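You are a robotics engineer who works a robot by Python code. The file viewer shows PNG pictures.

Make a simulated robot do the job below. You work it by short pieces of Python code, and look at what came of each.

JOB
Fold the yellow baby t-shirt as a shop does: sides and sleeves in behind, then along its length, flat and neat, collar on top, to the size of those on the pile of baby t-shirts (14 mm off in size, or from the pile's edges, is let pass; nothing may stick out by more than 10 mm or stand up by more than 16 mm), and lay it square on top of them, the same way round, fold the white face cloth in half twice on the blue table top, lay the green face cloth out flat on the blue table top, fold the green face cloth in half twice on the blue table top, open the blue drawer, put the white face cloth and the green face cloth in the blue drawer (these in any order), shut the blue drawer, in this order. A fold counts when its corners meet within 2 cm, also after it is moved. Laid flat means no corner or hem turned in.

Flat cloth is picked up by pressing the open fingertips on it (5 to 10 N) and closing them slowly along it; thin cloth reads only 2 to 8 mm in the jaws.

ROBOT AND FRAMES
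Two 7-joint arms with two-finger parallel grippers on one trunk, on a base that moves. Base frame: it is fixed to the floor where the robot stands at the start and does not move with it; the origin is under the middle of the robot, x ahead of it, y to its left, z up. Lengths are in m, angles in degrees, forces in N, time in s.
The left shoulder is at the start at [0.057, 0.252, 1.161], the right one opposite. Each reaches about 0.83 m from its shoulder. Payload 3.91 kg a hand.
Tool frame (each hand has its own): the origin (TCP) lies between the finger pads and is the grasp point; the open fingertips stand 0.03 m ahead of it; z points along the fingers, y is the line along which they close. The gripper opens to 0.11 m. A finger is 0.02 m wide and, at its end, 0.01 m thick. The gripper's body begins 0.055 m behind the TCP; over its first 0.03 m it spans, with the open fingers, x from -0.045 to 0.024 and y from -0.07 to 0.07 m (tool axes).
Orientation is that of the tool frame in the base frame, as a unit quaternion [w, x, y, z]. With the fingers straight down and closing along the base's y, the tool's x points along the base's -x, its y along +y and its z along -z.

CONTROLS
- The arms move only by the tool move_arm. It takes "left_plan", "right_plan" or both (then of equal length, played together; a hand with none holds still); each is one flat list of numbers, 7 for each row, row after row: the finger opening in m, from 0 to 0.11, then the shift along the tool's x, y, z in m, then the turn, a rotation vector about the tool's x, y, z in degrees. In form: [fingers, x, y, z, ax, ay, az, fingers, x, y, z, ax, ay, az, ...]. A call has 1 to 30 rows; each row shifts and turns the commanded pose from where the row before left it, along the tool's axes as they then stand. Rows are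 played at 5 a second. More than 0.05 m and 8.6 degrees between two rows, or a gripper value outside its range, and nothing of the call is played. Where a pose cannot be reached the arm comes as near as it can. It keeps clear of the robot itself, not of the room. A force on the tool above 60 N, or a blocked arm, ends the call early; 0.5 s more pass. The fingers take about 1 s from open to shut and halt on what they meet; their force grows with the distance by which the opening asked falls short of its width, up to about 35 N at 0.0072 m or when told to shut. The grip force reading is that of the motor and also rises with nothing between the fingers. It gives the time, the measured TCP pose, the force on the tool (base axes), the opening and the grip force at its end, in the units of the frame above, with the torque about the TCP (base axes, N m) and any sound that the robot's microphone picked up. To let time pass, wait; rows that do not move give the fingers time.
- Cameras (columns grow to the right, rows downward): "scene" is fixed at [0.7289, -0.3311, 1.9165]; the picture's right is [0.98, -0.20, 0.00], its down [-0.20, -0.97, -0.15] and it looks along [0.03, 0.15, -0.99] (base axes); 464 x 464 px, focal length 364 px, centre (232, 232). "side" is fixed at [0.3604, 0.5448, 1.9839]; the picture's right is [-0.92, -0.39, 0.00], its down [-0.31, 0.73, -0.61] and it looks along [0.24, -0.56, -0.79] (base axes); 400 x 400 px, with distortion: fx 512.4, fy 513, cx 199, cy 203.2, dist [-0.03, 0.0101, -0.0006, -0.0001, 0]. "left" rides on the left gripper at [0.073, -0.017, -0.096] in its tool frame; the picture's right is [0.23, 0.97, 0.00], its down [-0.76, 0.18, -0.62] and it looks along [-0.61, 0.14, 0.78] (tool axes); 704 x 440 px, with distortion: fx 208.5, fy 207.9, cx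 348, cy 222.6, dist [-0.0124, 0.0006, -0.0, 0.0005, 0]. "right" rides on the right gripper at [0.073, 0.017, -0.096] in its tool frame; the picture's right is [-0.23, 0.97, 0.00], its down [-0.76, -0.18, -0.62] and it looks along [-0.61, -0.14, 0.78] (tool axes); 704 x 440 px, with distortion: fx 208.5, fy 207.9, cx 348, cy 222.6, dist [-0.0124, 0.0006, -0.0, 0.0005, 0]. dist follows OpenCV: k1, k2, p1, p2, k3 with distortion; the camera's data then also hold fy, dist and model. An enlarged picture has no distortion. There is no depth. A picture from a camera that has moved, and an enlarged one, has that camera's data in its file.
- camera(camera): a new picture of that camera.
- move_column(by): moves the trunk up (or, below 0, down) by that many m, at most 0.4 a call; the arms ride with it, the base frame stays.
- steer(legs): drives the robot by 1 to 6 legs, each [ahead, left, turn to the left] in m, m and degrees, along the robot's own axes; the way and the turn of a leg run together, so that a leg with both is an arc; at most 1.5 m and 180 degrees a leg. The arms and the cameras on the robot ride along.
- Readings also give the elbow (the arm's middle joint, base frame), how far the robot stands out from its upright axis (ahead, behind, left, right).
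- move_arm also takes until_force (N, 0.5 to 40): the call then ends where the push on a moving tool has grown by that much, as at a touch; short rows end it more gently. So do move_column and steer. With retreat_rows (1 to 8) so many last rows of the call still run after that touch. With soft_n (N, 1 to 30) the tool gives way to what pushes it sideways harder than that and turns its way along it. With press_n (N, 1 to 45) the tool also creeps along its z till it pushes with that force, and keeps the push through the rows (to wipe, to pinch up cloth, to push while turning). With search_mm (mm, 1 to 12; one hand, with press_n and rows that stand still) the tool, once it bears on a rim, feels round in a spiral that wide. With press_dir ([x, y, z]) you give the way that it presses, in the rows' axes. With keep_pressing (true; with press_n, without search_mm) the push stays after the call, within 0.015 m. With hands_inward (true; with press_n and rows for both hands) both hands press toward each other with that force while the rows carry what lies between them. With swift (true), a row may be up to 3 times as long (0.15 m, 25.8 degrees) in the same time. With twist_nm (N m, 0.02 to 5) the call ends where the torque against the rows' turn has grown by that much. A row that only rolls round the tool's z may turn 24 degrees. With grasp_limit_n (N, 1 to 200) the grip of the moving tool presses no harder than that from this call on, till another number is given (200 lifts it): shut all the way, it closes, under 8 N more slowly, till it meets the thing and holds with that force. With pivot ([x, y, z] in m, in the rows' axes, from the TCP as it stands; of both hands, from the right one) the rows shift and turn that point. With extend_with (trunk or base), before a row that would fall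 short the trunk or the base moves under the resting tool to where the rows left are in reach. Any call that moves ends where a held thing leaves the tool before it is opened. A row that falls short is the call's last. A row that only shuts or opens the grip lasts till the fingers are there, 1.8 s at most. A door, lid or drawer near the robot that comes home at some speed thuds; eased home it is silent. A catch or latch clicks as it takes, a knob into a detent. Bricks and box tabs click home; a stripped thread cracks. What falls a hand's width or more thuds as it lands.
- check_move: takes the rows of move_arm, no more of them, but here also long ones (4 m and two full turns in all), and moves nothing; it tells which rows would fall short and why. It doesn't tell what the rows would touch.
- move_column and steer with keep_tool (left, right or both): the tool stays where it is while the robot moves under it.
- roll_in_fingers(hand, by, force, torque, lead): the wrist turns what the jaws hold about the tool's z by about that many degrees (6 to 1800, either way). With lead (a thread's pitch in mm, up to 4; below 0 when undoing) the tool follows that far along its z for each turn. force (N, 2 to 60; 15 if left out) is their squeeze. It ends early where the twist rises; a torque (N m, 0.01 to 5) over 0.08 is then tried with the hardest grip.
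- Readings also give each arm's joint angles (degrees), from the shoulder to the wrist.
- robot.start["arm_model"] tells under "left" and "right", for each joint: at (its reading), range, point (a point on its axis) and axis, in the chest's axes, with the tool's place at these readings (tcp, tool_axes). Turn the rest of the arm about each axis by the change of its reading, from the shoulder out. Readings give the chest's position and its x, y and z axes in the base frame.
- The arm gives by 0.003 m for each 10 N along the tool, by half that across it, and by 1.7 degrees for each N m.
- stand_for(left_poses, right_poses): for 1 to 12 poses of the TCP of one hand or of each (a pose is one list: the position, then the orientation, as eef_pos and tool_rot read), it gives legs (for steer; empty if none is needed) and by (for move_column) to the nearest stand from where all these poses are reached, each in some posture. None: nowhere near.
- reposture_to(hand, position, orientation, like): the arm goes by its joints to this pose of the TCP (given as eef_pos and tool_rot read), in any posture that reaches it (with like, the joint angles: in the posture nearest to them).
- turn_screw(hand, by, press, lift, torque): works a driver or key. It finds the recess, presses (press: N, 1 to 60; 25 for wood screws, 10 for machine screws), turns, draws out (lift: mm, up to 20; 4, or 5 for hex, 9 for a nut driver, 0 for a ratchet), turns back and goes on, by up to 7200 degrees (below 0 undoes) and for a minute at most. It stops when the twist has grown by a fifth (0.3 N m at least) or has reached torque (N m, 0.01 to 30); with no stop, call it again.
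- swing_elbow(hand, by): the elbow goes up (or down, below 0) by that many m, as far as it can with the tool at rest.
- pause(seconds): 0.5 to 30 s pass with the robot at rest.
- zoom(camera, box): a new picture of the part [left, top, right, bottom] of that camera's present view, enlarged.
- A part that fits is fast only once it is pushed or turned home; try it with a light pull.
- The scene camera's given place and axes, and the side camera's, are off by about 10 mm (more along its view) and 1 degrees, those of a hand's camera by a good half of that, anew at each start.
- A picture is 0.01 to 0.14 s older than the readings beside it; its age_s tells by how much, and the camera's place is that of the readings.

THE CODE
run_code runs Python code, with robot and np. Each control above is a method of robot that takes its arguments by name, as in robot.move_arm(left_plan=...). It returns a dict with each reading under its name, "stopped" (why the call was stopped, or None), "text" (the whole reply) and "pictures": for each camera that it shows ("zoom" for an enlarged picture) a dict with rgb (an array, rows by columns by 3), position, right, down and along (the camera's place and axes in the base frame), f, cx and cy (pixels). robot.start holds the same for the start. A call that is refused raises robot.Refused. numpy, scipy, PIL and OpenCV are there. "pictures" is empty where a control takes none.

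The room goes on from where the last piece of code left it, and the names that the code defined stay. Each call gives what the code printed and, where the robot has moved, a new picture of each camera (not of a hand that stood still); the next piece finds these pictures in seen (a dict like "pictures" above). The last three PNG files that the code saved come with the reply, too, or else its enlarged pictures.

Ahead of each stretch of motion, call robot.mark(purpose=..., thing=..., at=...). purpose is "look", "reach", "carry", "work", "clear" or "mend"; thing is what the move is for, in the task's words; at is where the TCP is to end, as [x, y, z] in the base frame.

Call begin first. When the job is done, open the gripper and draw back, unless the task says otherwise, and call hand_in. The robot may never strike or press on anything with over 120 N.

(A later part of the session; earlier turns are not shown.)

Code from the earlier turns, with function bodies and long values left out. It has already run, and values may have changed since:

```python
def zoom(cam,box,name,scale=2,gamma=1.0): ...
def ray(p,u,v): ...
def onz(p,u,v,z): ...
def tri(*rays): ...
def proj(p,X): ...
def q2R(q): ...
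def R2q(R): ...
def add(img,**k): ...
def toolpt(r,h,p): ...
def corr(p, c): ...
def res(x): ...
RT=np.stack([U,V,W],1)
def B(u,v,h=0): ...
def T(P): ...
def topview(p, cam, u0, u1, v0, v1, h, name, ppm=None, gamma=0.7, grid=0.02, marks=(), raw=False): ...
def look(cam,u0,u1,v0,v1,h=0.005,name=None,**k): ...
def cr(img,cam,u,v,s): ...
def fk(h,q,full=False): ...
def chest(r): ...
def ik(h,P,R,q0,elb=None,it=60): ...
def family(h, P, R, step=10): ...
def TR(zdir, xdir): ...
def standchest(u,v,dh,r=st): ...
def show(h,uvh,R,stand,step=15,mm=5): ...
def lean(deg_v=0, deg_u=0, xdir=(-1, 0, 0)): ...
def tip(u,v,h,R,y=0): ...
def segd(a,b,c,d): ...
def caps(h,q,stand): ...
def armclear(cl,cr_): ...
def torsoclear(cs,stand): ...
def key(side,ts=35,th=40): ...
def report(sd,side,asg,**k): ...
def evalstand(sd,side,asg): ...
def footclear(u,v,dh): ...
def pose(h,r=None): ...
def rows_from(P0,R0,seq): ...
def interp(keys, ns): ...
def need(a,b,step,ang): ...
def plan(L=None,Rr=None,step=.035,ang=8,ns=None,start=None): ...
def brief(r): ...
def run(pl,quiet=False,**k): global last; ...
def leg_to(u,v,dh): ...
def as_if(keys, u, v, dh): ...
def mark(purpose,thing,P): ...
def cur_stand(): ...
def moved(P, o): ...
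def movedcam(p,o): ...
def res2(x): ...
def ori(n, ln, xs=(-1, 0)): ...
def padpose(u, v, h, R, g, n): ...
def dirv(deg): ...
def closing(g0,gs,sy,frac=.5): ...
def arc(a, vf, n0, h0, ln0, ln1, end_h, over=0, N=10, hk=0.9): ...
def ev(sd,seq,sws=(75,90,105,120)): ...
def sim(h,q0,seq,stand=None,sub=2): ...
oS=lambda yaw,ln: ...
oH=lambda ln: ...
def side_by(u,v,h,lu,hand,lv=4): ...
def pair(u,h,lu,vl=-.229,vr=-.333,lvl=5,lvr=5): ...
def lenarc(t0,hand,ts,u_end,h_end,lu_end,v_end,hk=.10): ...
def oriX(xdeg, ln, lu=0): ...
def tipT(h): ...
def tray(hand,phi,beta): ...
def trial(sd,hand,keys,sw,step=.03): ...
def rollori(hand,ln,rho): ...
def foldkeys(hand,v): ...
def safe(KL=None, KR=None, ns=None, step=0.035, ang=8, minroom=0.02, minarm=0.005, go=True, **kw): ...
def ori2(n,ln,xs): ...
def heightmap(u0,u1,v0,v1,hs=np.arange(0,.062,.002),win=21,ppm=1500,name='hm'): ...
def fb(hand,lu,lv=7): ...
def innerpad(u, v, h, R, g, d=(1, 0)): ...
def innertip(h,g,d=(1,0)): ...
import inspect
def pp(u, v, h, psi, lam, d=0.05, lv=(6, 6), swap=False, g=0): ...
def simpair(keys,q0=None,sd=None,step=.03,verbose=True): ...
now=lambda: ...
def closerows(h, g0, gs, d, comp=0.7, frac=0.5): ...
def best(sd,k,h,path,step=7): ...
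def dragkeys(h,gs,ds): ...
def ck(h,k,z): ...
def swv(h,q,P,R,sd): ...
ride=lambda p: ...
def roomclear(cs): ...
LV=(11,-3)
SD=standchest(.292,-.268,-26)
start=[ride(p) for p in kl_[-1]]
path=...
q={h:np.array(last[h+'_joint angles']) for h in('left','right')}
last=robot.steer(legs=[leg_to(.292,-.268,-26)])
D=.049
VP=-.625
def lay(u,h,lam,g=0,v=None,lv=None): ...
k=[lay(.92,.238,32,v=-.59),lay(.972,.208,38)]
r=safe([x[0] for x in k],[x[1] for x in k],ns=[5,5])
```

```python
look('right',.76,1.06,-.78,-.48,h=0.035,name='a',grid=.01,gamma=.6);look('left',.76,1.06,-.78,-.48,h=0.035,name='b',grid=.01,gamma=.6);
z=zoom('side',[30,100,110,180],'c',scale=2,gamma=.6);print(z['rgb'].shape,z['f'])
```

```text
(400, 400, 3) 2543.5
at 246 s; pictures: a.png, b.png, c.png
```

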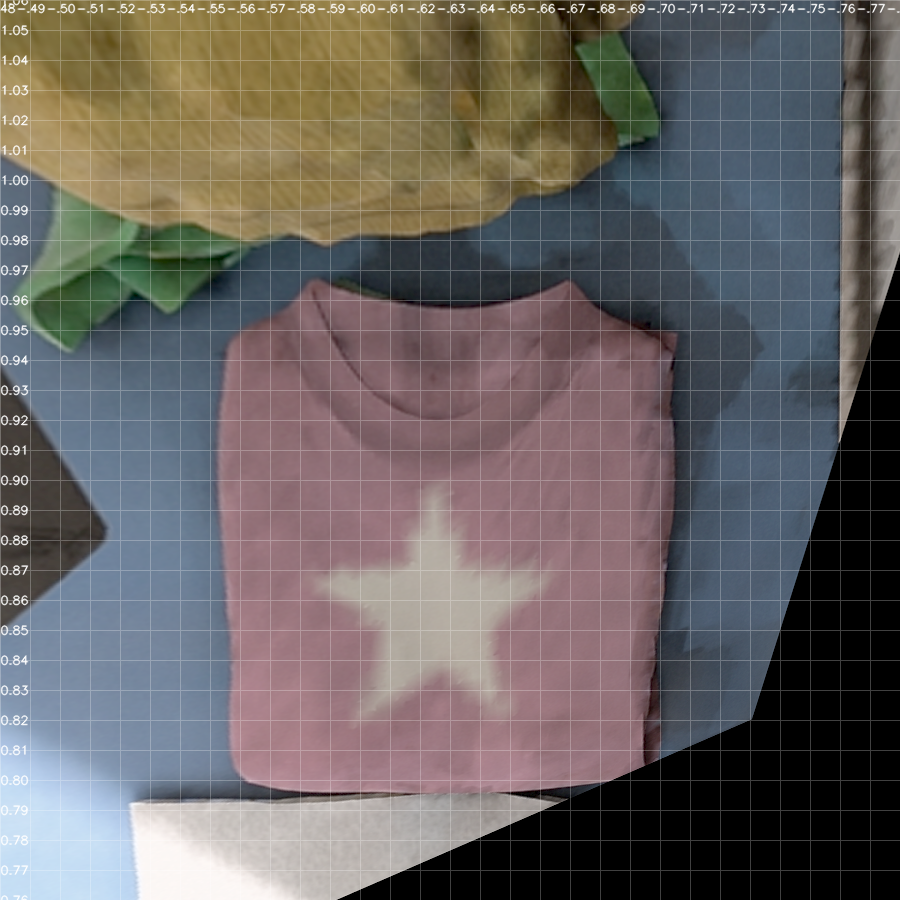

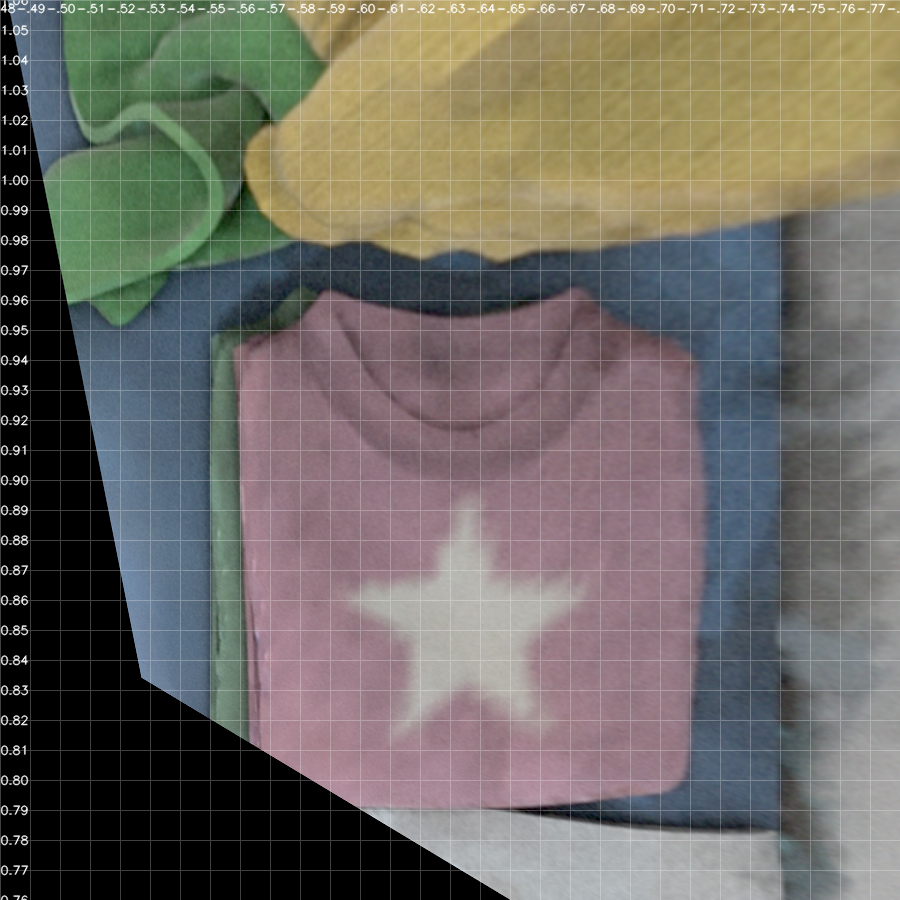

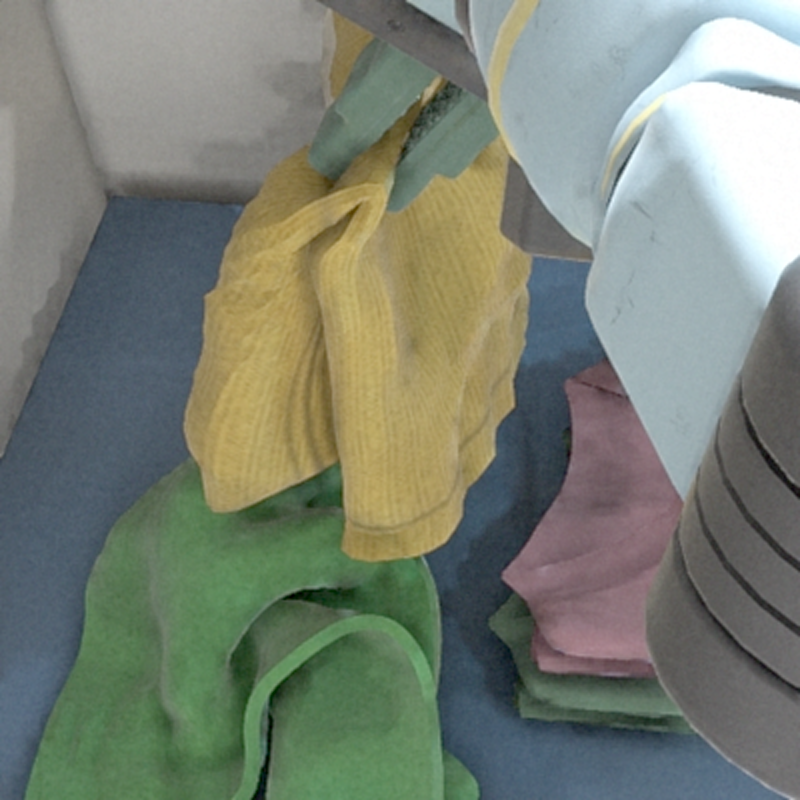

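```python
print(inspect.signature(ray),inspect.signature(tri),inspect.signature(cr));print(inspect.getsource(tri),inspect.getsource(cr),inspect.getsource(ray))
zl=zoom('left',[230,50,400,220],'a',scale=2,gamma=.7);zr=zoom('right',[290,80,460,250],'b',scale=2,gamma=.5);print(zl['rgb'].shape)
```

```text
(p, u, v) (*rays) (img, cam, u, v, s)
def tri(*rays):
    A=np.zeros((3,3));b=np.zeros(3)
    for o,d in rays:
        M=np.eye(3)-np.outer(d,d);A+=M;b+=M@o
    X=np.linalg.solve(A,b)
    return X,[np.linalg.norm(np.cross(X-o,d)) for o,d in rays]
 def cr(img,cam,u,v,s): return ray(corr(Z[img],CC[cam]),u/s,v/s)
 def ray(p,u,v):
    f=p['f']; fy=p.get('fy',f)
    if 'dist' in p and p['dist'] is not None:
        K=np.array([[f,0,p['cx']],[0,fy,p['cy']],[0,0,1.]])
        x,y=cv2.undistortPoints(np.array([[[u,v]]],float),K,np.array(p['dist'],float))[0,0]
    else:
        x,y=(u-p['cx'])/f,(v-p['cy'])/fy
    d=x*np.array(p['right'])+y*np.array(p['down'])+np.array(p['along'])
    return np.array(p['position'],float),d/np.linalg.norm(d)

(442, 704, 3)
at 246 s; pictures: a.png, b.png
```

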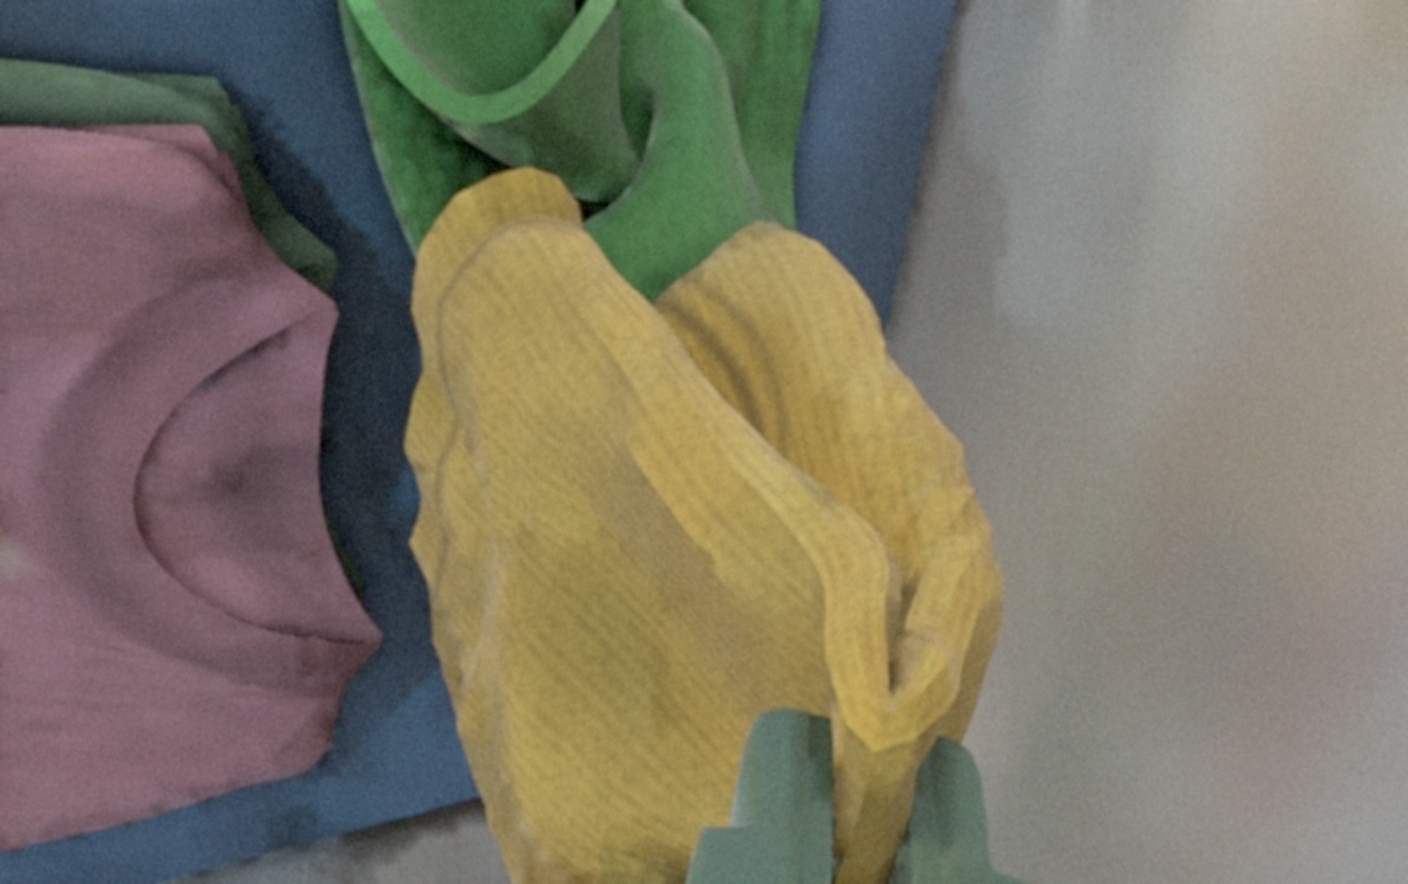

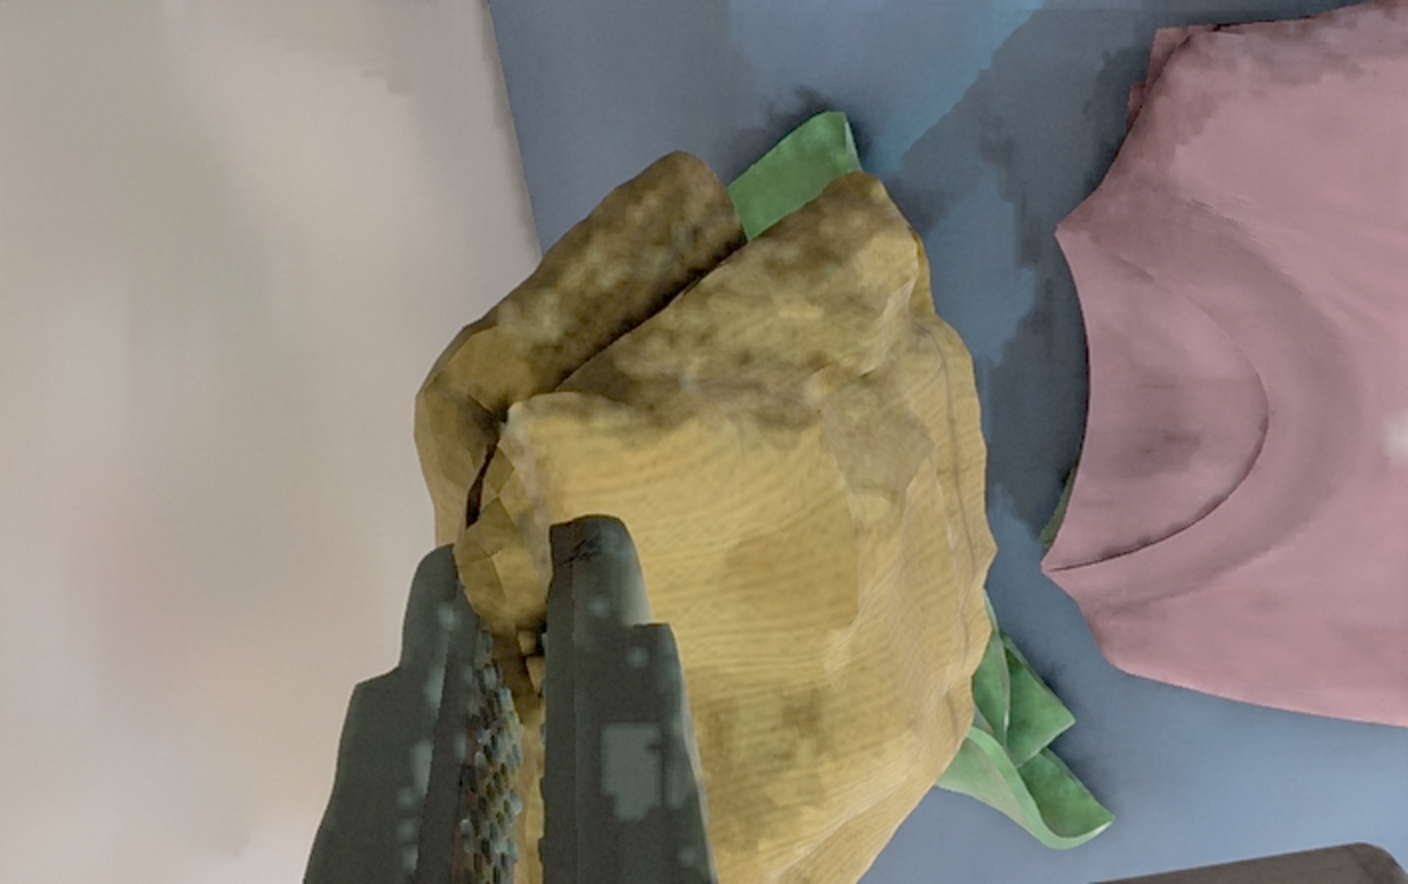

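```python
def t3(*a):
    X,e=tri(*[cr(*x) for x in a]);return T(X).round(4),np.round(e,4)
print('pink L tip',t3(('a','left',337,312,2),('b','right',1043,570,2)),t3(('c','side',502,577,2),('b','right',1043,570,2)))
print('pink R tip',t3(('a','left',381,636,2),('b','right',1057,232,2)),t3(('c','side',566,382,2),('b','right',1057,232,2)))
print('hem peak',t3(('a','left',405,445,2),('b','right',997,550,2)),t3(('a','left',412,542,2),('b','right',985,460,2)),t3(('c','side',495,455,2),('b','right',997,550,2)))
def onu(r,key,val):
    o,d=r;o_=T(o);d_=RT.T@d;i='uvh'.index(key);return (o_+d_*(val-o_[i])/d_[i]).round(4)
for h in(.07,.08,.09,.10):
    print(h,'hemL',onu(cr('a','left',525,168,2),'h',h),onu(cr('c','side',385,560,2),'h',h),'shL',onu(cr('a','left',765,222,2),'h',h),onu(cr('c','side',218,512,2),'h',h),'hemR',onu(cr('b','right',860,171,2),'h',h),'shR',onu(cr('b','right',680,152,2),'h',h))
```

```text
pink L tip (array([ 0.9628, -0.588 ,  0.0407]), array([0.0016, 0.0016])) (array([ 0.9675, -0.5812,  0.0294]), array([0.0006, 0.0006]))
pink R tip (array([ 0.964 , -0.6705,  0.0375]), array([0.0012, 0.0012])) (array([ 0.9688, -0.6672,  0.0254]), array([0.0004, 0.0004]))
hem peak (array([ 0.9664, -0.6055,  0.0635]), array([0.0015, 0.0015])) (array([ 0.9677, -0.6286,  0.0634]), array([0.0032, 0.0032])) (array([ 0.9691, -0.6032,  0.0599]), array([0.0003, 0.0003]))
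0.07 hemL [ 0.9889 -0.5512  0.07  ] [ 0.9867 -0.5494  0.07  ] shL [ 1.0434 -0.5589  0.07  ] [ 1.0409 -0.5627  0.07  ] hemR [ 0.9946 -0.6936  0.07  ] shR [ 1.038  -0.7015  0.07  ]
0.08 hemL [ 0.9844 -0.5482  0.08  ] [ 0.9823 -0.5408  0.08  ] shL [ 1.0363 -0.5556  0.08  ] [ 1.0361 -0.5541  0.08  ] hemR [ 0.9897 -0.6956  0.08  ] shR [ 1.0312 -0.7032  0.08  ]
0.09 hemL [ 0.9798 -0.5452  0.09  ] [ 0.978  -0.5322  0.09  ] shL [ 1.0292 -0.5522  0.09  ] [ 1.0313 -0.5454  0.09  ] hemR [ 0.9847 -0.6977  0.09  ] shR [ 1.0243 -0.7049  0.09  ]
0.1 hemL [ 0.9752 -0.5422  0.1   ] [ 0.9737 -0.5237  0.1   ] shL [ 1.0222 -0.5489  0.1   ] [ 1.0265 -0.5367  0.1   ] hemR [ 0.9797 -0.6998  0.1   ] shR [ 1.0175 -0.7067  0.1   ]
at 246 s; pictures: none, as the robot has not moved
```

```python
k=[lay(.963,.180,38),lay(.937,.161,36),lay(.897,.130,33),lay(.857,.094,30),lay(.828,.068,27)]
simpair([now()]+k)
mark('carry','yellow baby t-shirt',k[-1][1][1])
r=safe([x[0] for x in k],[x[1] for x in k],ns=[3,3,4,4,4])
if r:
    look('scene',.76,1.04,-.76,-.48,h=0.045,name='a',grid=.01,gamma=.6);zoom('right',[120,20,480,280],'b',scale=1,gamma=.5);zoom('left',[220,20,580,280],'c',scale=1,gamma=.6)
```

```text
1 n 1 err 0.000 0.000 arm 0.021 room 0.051 torso 0.030 [ 125   -5 -118   52   77  -61   -1] [ 122    7 -117   46  103  -40  -75]
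2 n 2 err 0.000 0.000 arm 0.021 room 0.040 torso 0.031 [ 125   -4 -119   58   77  -61    4] [ 124   11 -120   55   99  -39  -68]
3 n 2 err 0.000 0.000 arm 0.022 room 0.029 torso 0.033 [ 124   -3 -119   65   76  -61   11] [ 126   15 -125   67   95  -37  -60]
4 n 2 err 0.000 0.000 arm 0.022 room 0.027 torso 0.034 [ 122   -4 -120   69   74  -61   17] [ 127   18 -129   76   90  -35  -52]
5 n 2 err 0.000 0.000 arm 0.022 room 0.028 torso 0.034 [ 120   -5 -120   72   74  -60   20] [ 126   20 -132   80   87  -34  -49]
rows 18 room 0.027 arm 0.021 every row is in reach OK
left tip [ 0.8243 -0.5762  0.0718] z [ 0.45 -0.17 -0.88] x [ 0.08  0.98 -0.15] open 0.0073 grip 27.4 F [-1.   0.3  0.3] 
    q [120.3, -4.7, -120.6, 71.7, 74.1, -59.5, 20.0] elb [ 0.73  -0.259  0.397]
right tip [ 0.8316 -0.6735  0.0688] z [ 0.45 -0.05 -0.89] x [-0.03 -1.    0.04] open 0.0067 grip 23.3 F [0.5 0.2 0. ] 
    q [121.5, 23.2, -122.3, 79.9, 81.6, -41.3, -49.7] elb [ 0.473 -0.756  0.402]
t 249.7 stopped None stand [ 0.293 -0.269] -25.7 chest [ 0.33  -0.286  0.387] [-0.422, 0.093]
["left joints allow a turn about the tool's z of: [160.0, -140.0]", "right joints allow a turn about the tool's z of: [230.0, -120.0]", 'stops so far: 3']
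at 250 s; pictures: scene, right, left, side, a.png, b.png, c.png
```

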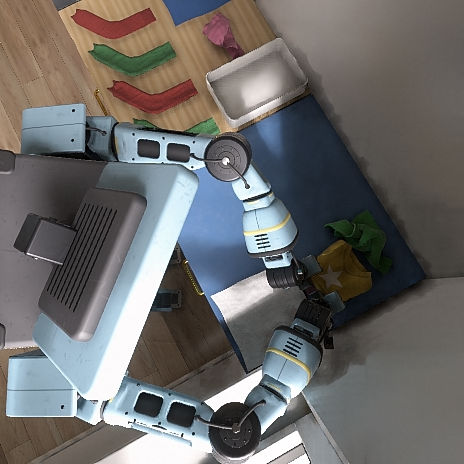

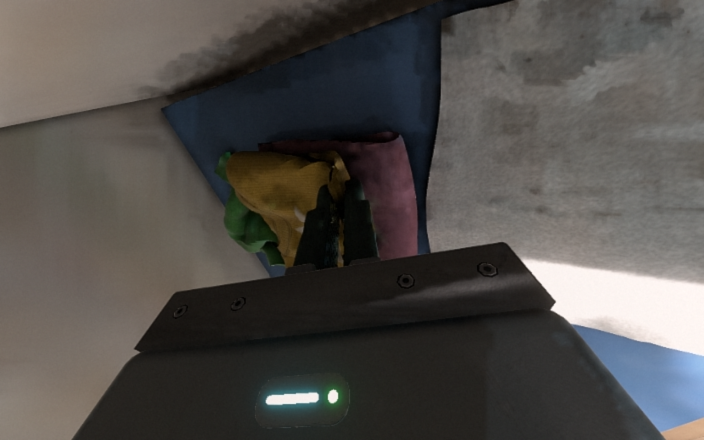

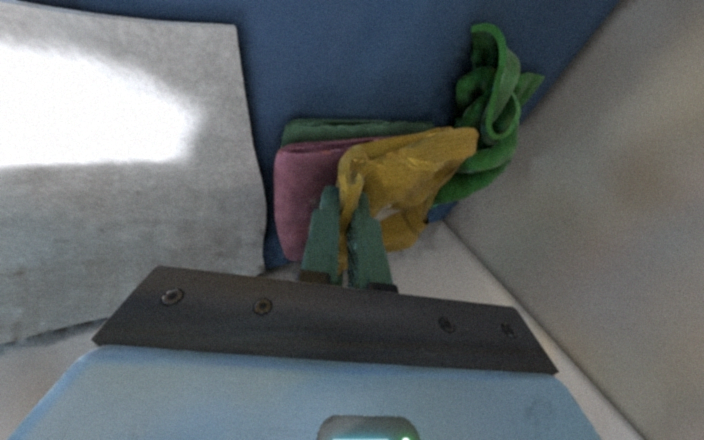

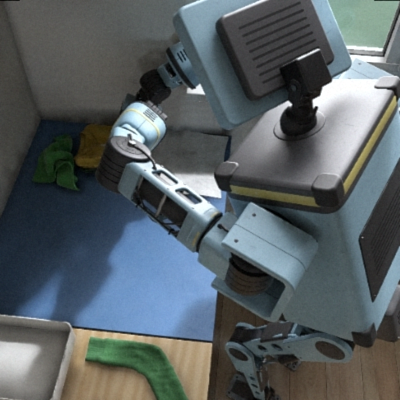

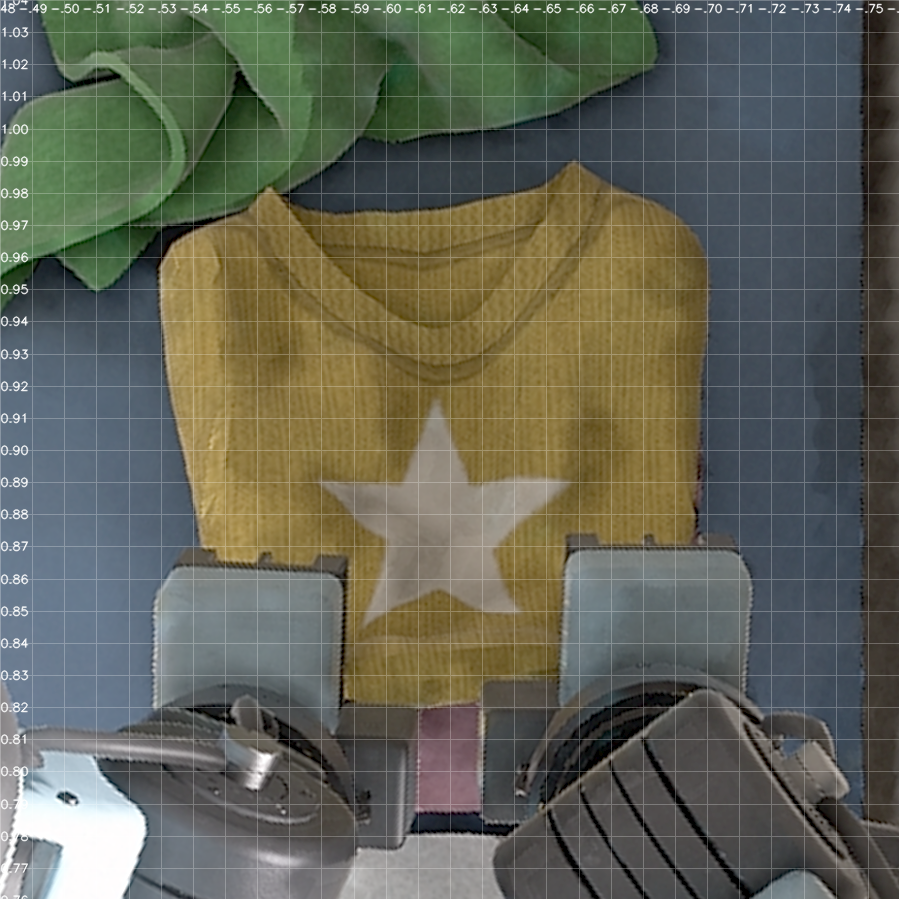

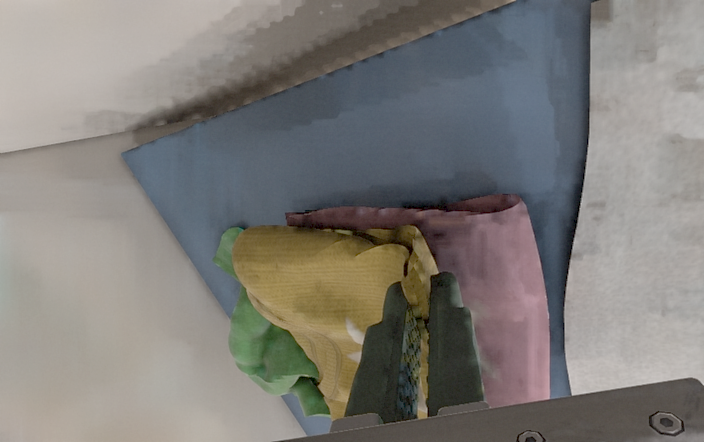

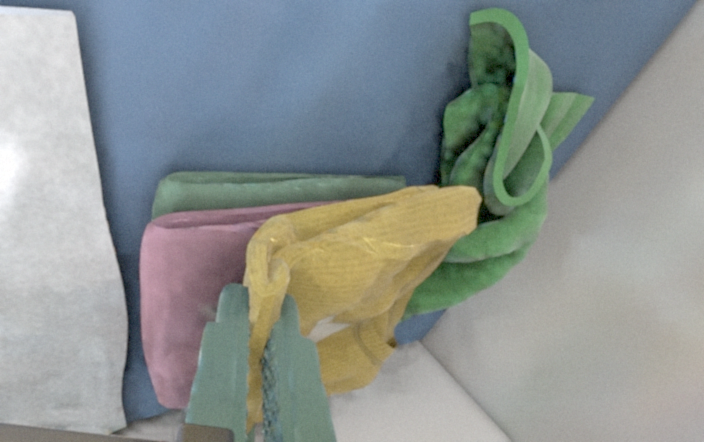

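```python
zoom('left',[310,100,500,230],'a',scale=2,gamma=.6);zoom('right',[200,120,380,230],'b',scale=2,gamma=.45);zoom('side',[65,115,130,180],'c',scale=2,gamma=.6);
```

```text
at 250 s; pictures: a.png, b.png, c.png
```

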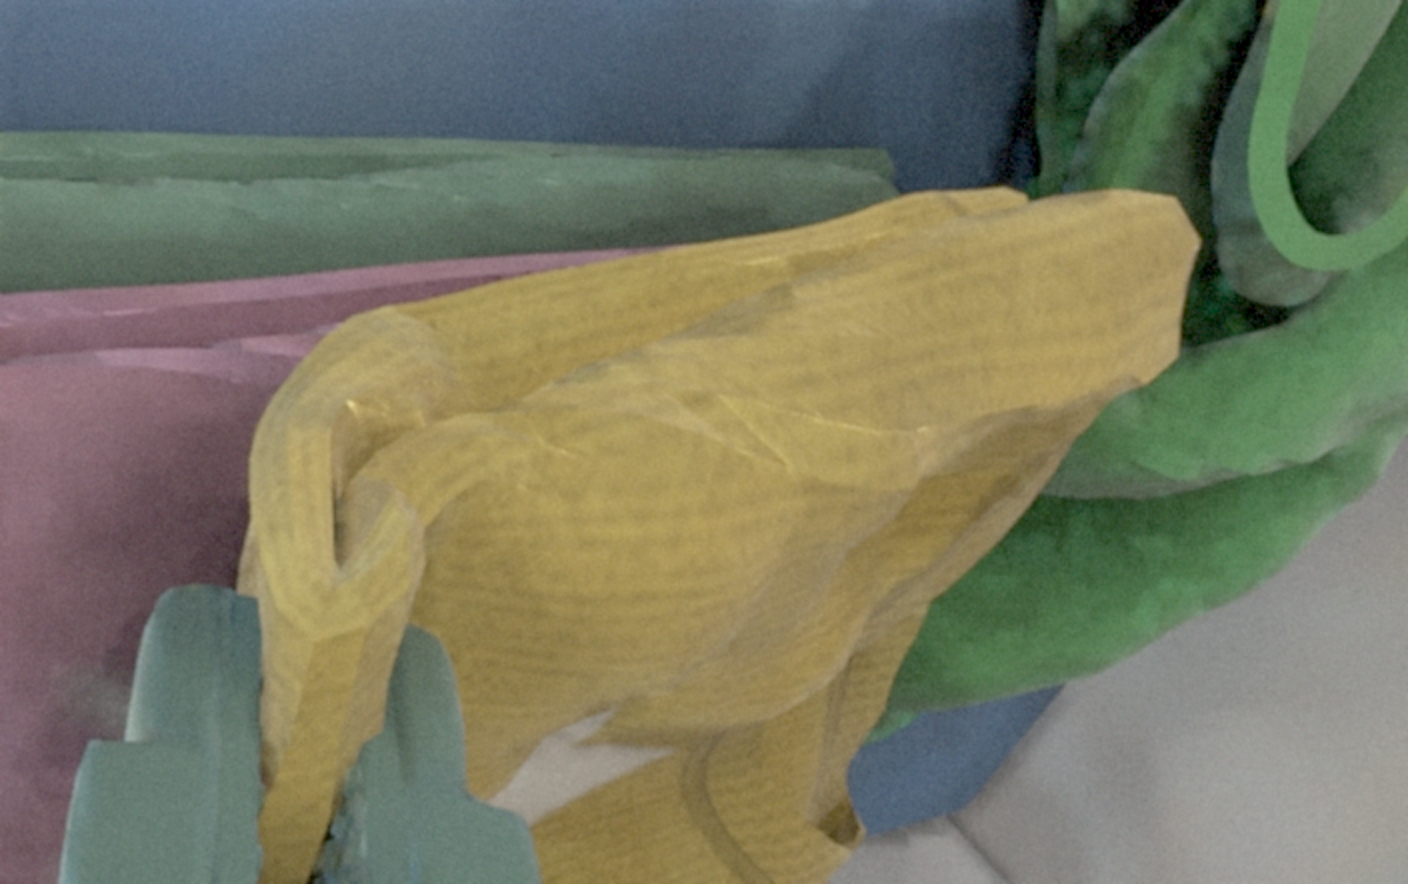

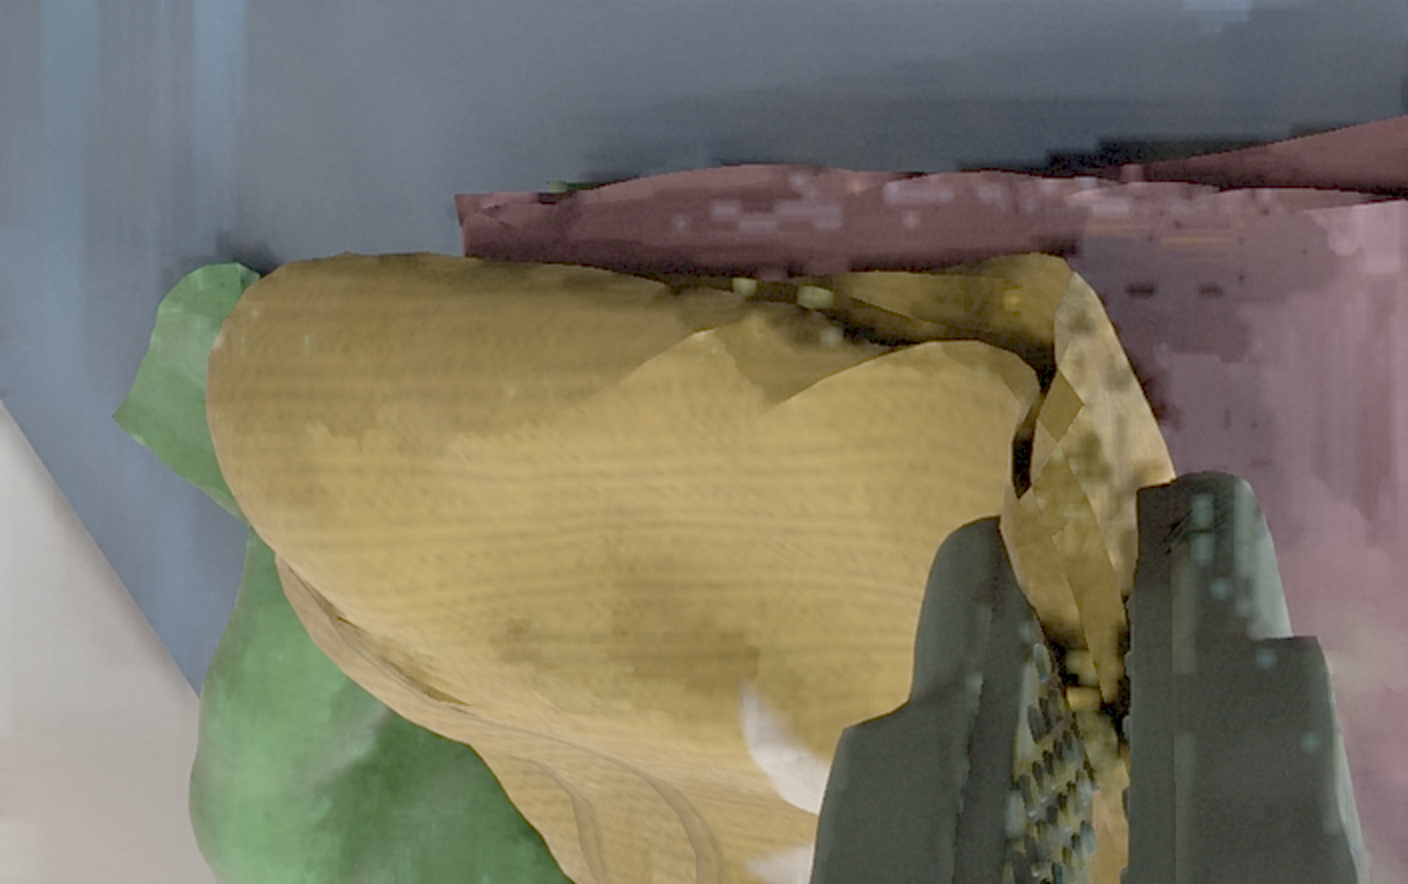

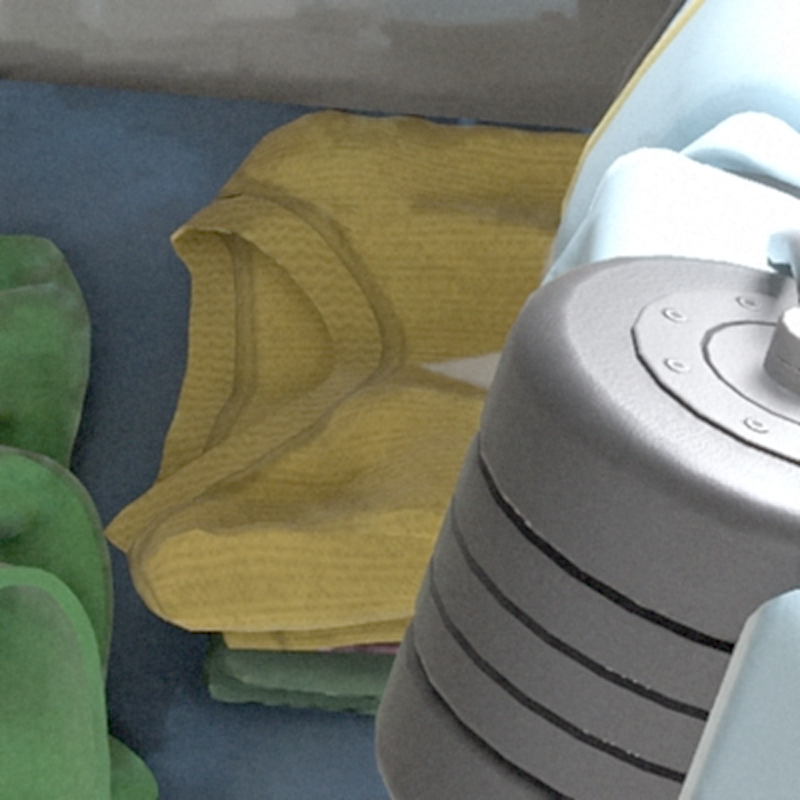

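```python
H,q=heightmap(.88,1.0,-.72,-.52,hs=np.arange(.02,.10,.002))
zs=zoom('scene',[310,235,385,310],'s',scale=2,gamma=.5)
zoom('side',[65,115,130,180],'c',scale=2,gamma=.6);
```

```text
v: -527 -542 -557 -571 -586 -601 -615 -630 -645 -659 -674 -689 -703 -718
0.992   57   89   51   41   37   33   20   37   41   49   47   73   61    .
0.978   53    .   45   45   43   37   57   57   51   55   49   53    .    .
0.963   53   53   47   53   91   81   65   59   63   39   61   57    .    .
0.948   51   97    .   59   59   89   59   63   67   67   67   57   55   59
0.934   43   67   65   61   59   20    .   61   69   69   69   57   55   59
0.919   43   43   67   61   65   63   63   59   67   67   67   59   20   22
0.904   45   43   71   69   67   63   57   55   69   67   63   59   59    .
0.890    .    .    .    .   67    .    .   73   69    .    .   61    .    .
at 250 s; pictures: tmp_side.png, s.png, c.png
```

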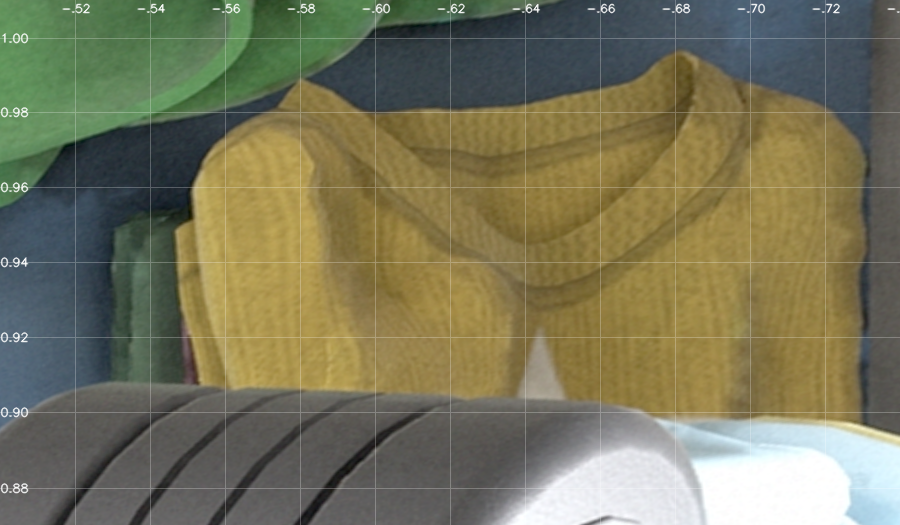

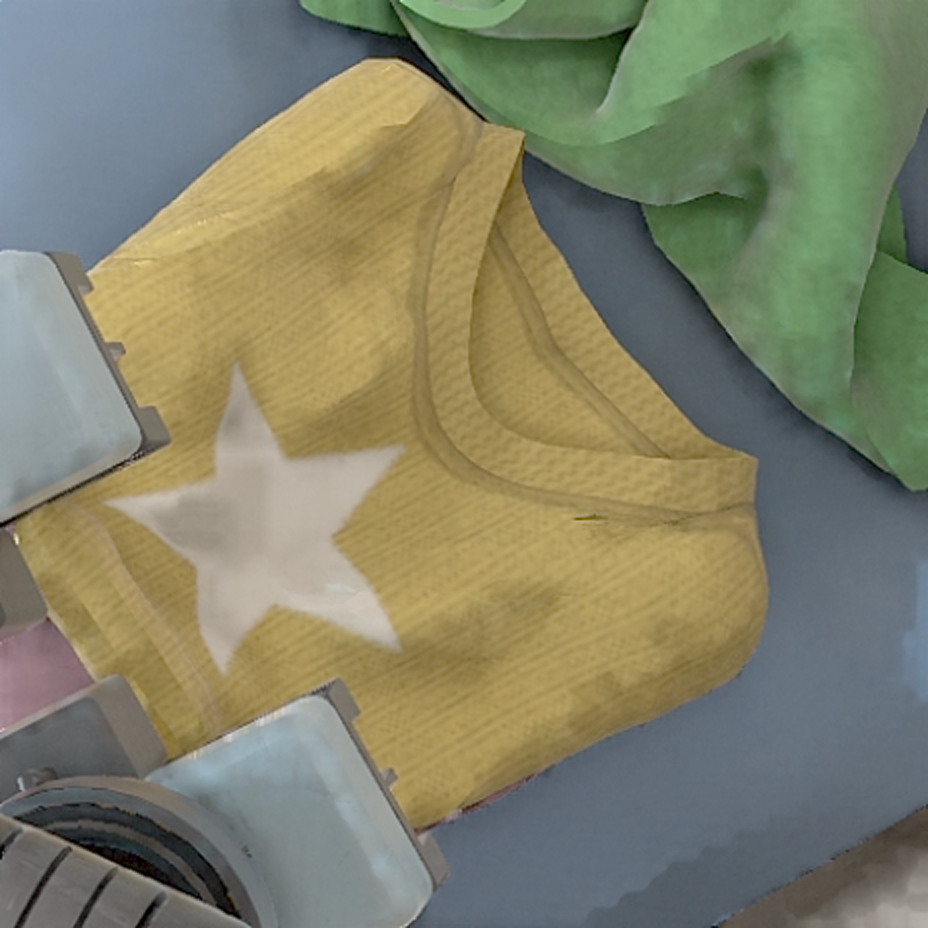

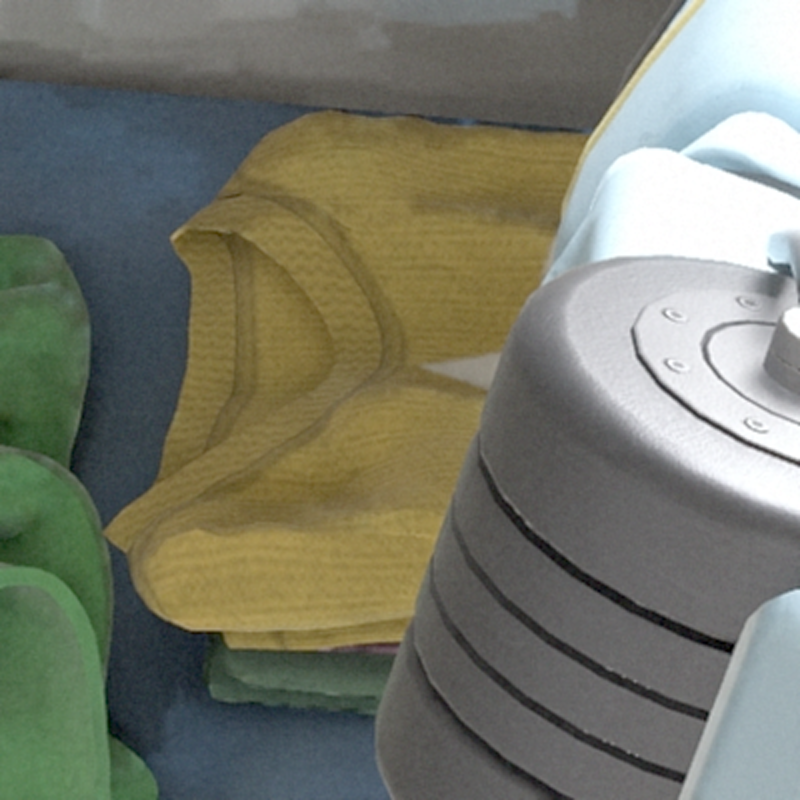

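```python
OFF={'left':np.array([0,0,.004]),'right':np.array([0,0,0.0])}
k=[lay(.816,.061,27),lay(.809,.054,27)]
mark('carry','yellow baby t-shirt',k[-1][1][1])
r=safe([x[0] for x in k],[x[1] for x in k],ns=[3,3])
if r:
    look('scene',.76,1.04,-.76,-.48,h=0.055,name='a',grid=.01,gamma=.6);zoom('right',[170,100,440,270],'b',scale=1,gamma=.45);zoom('left',[260,80,530,250],'c',scale=1,gamma=.6)
```

```text
rows 6 room 0.022 arm 0.022 every row is in reach OK
left tip [ 0.8094 -0.5752  0.0585] z [ 0.45 -0.17 -0.88] x [ 0.07  0.99 -0.15] open 0.0073 grip 27.5 F [-1.4  0.1  0.6] 
    q [119.2, -5.5, -121.1, 73.2, 72.2, -60.1, 23.8] elb [ 0.727 -0.263  0.391]
right tip [ 0.8096 -0.6738  0.0541] z [ 0.45 -0.05 -0.89] x [-0.02 -1.    0.05] open 0.0067 grip 23.1 F [0.9 0.1 0.1] 
    q [121.3, 26.0, -123.9, 85.5, 75.3, -39.7, -44.3] elb [ 0.461 -0.768  0.399]
t 251.5 stopped None stand [ 0.293 -0.269] -25.7 chest [ 0.33  -0.286  0.387] [-0.422, 0.093]
["left joints allow a turn about the tool's z of: [170.0, -140.0]", "right joints allow a turn about the tool's z of: [230.0, -130.0]", 'stops so far: 3']
at 252 s; pictures: scene, right, left, side, a.png, b.png, c.png
```

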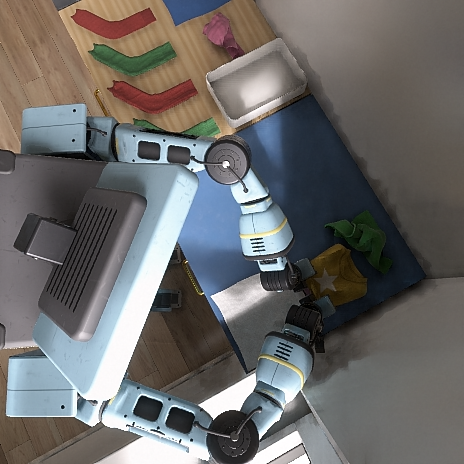

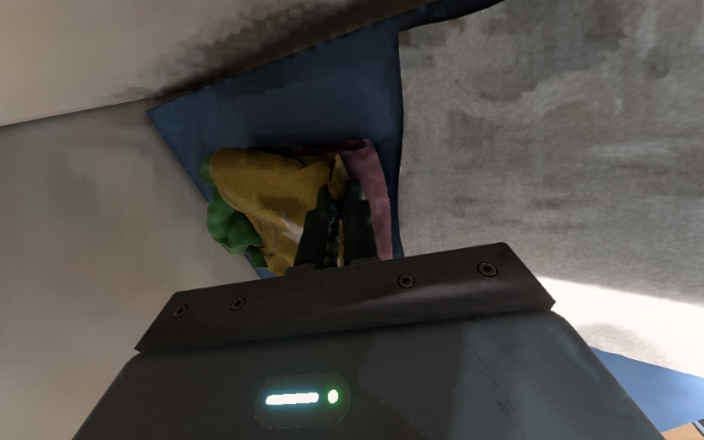

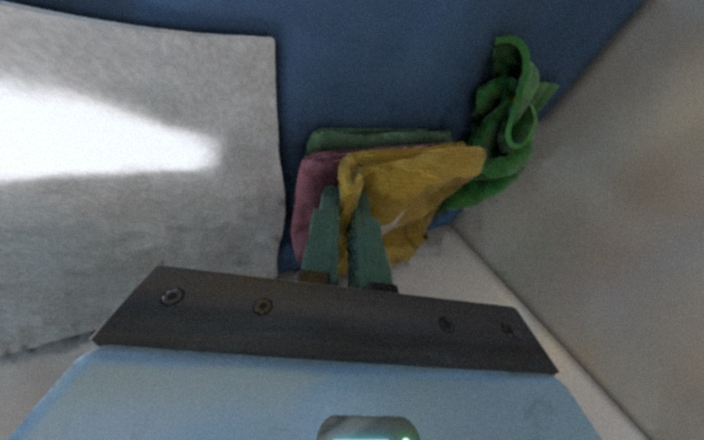

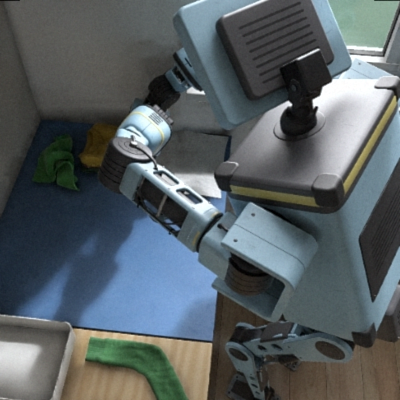

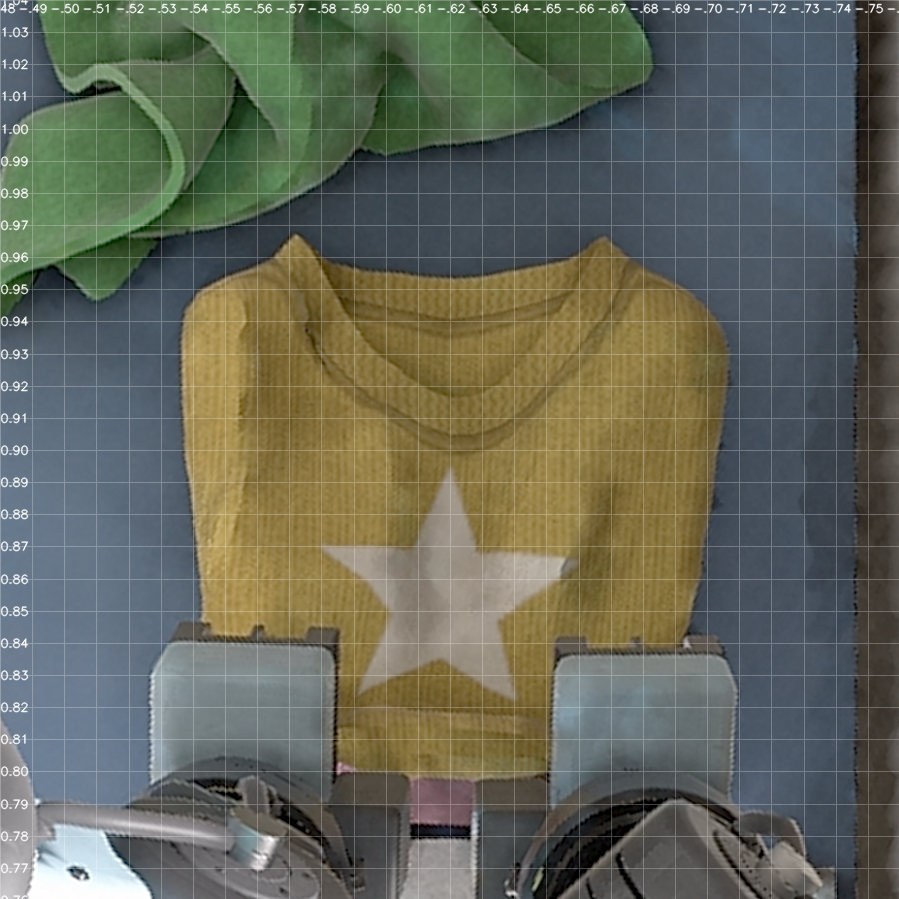

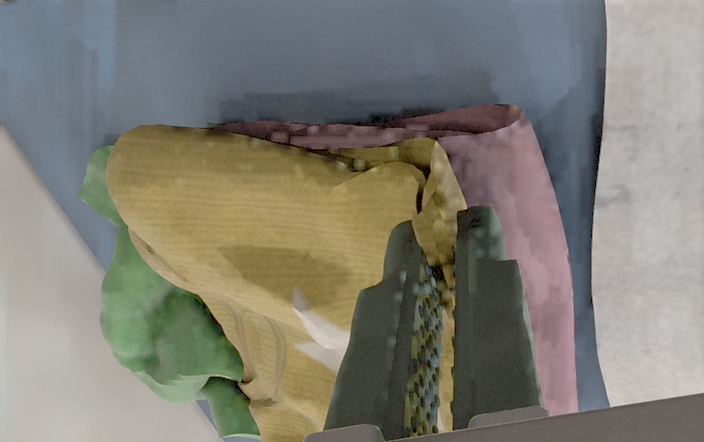

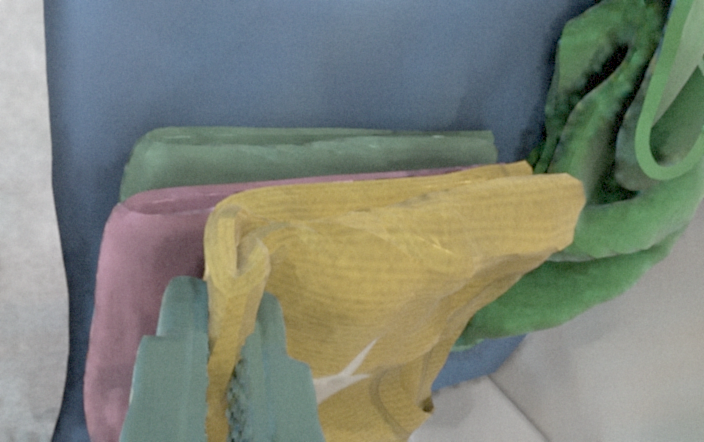

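```python
k=[lay(.804,.056,24,g=.018),lay(.798,.061,18,g=.03),lay(.790,.074,14,g=.03),lay(.81,.11,16,g=.03)]
simpair([now()]+k)
mark('clear','yellow baby t-shirt',k[-1][1][1])
r=safe([x[0] for x in k],[x[1] for x in k],ns=[2,2,3,3],minroom=.015)
if r:
    look('scene',.76,1.04,-.76,-.48,h=0.055,name='a',grid=.01,gamma=.6);look('right',.76,1.04,-.76,-.48,h=0.055,name='b',grid=.01,gamma=.5);look('left',.76,1.04,-.76,-.48,h=0.055,name='c',grid=.01,gamma=.6)
```

```text
1 n 1 err 0.000 0.000 arm 0.023 room 0.023 torso 0.035 [ 119   -5 -120   73   75  -60   21] [ 122   26 -124   85   80  -42  -48]
2 n 1 err 0.000 0.000 arm 0.024 room 0.023 torso 0.040 [ 118   -3 -116   72   81  -59   15] [ 123   24 -123   81   89  -48  -55]
3 n 1 err 0.000 0.000 arm 0.024 room 0.023 torso 0.042 [ 119   -1 -114   72   85  -61   12] [ 124   23 -122   80   94  -53  -59]
4 n 2 err 0.000 0.000 arm 0.024 room 0.023 torso 0.042 [ 122   -1 -113   71   87  -63   10] [ 126   22 -120   78   96  -55  -61]
rows 10 room 0.023 arm 0.023 every row is in reach OK
left tip [ 0.8096 -0.5767  0.1136] z [ 0.27 -0.19 -0.95] x [ 0.05  0.98 -0.18] open 0.0302 grip 0.1 F [-0.4 -0.2 -0.4] 
    q [121.9, -0.6, -112.3, 71.0, 86.7, -62.8, 9.4] elb [ 0.741 -0.241  0.411]
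right tip [ 0.8097 -0.6737  0.11  ] z [ 0.28 -0.05 -0.96] x [-0.01 -1.    0.05] open 0.0297 grip 0.1 F [-0.1 -0.3 -0.2] 
    q [125.4, 22.7, -118.9, 77.9, 95.1, -55.5, -61.0] elb [ 0.473 -0.752  0.426]
t 254.9 stopped None stand [ 0.293 -0.269] -25.7 chest [ 0.33  -0.286  0.388] [-0.422, 0.093]
["left joints allow a turn about the tool's z of: [170.0, -140.0]", "right joints allow a turn about the tool's z of: [240.0, -110.0]", 'stops so far: 3']
at 255 s; pictures: scene, right, left, side, a.png, b.png, c.png
```

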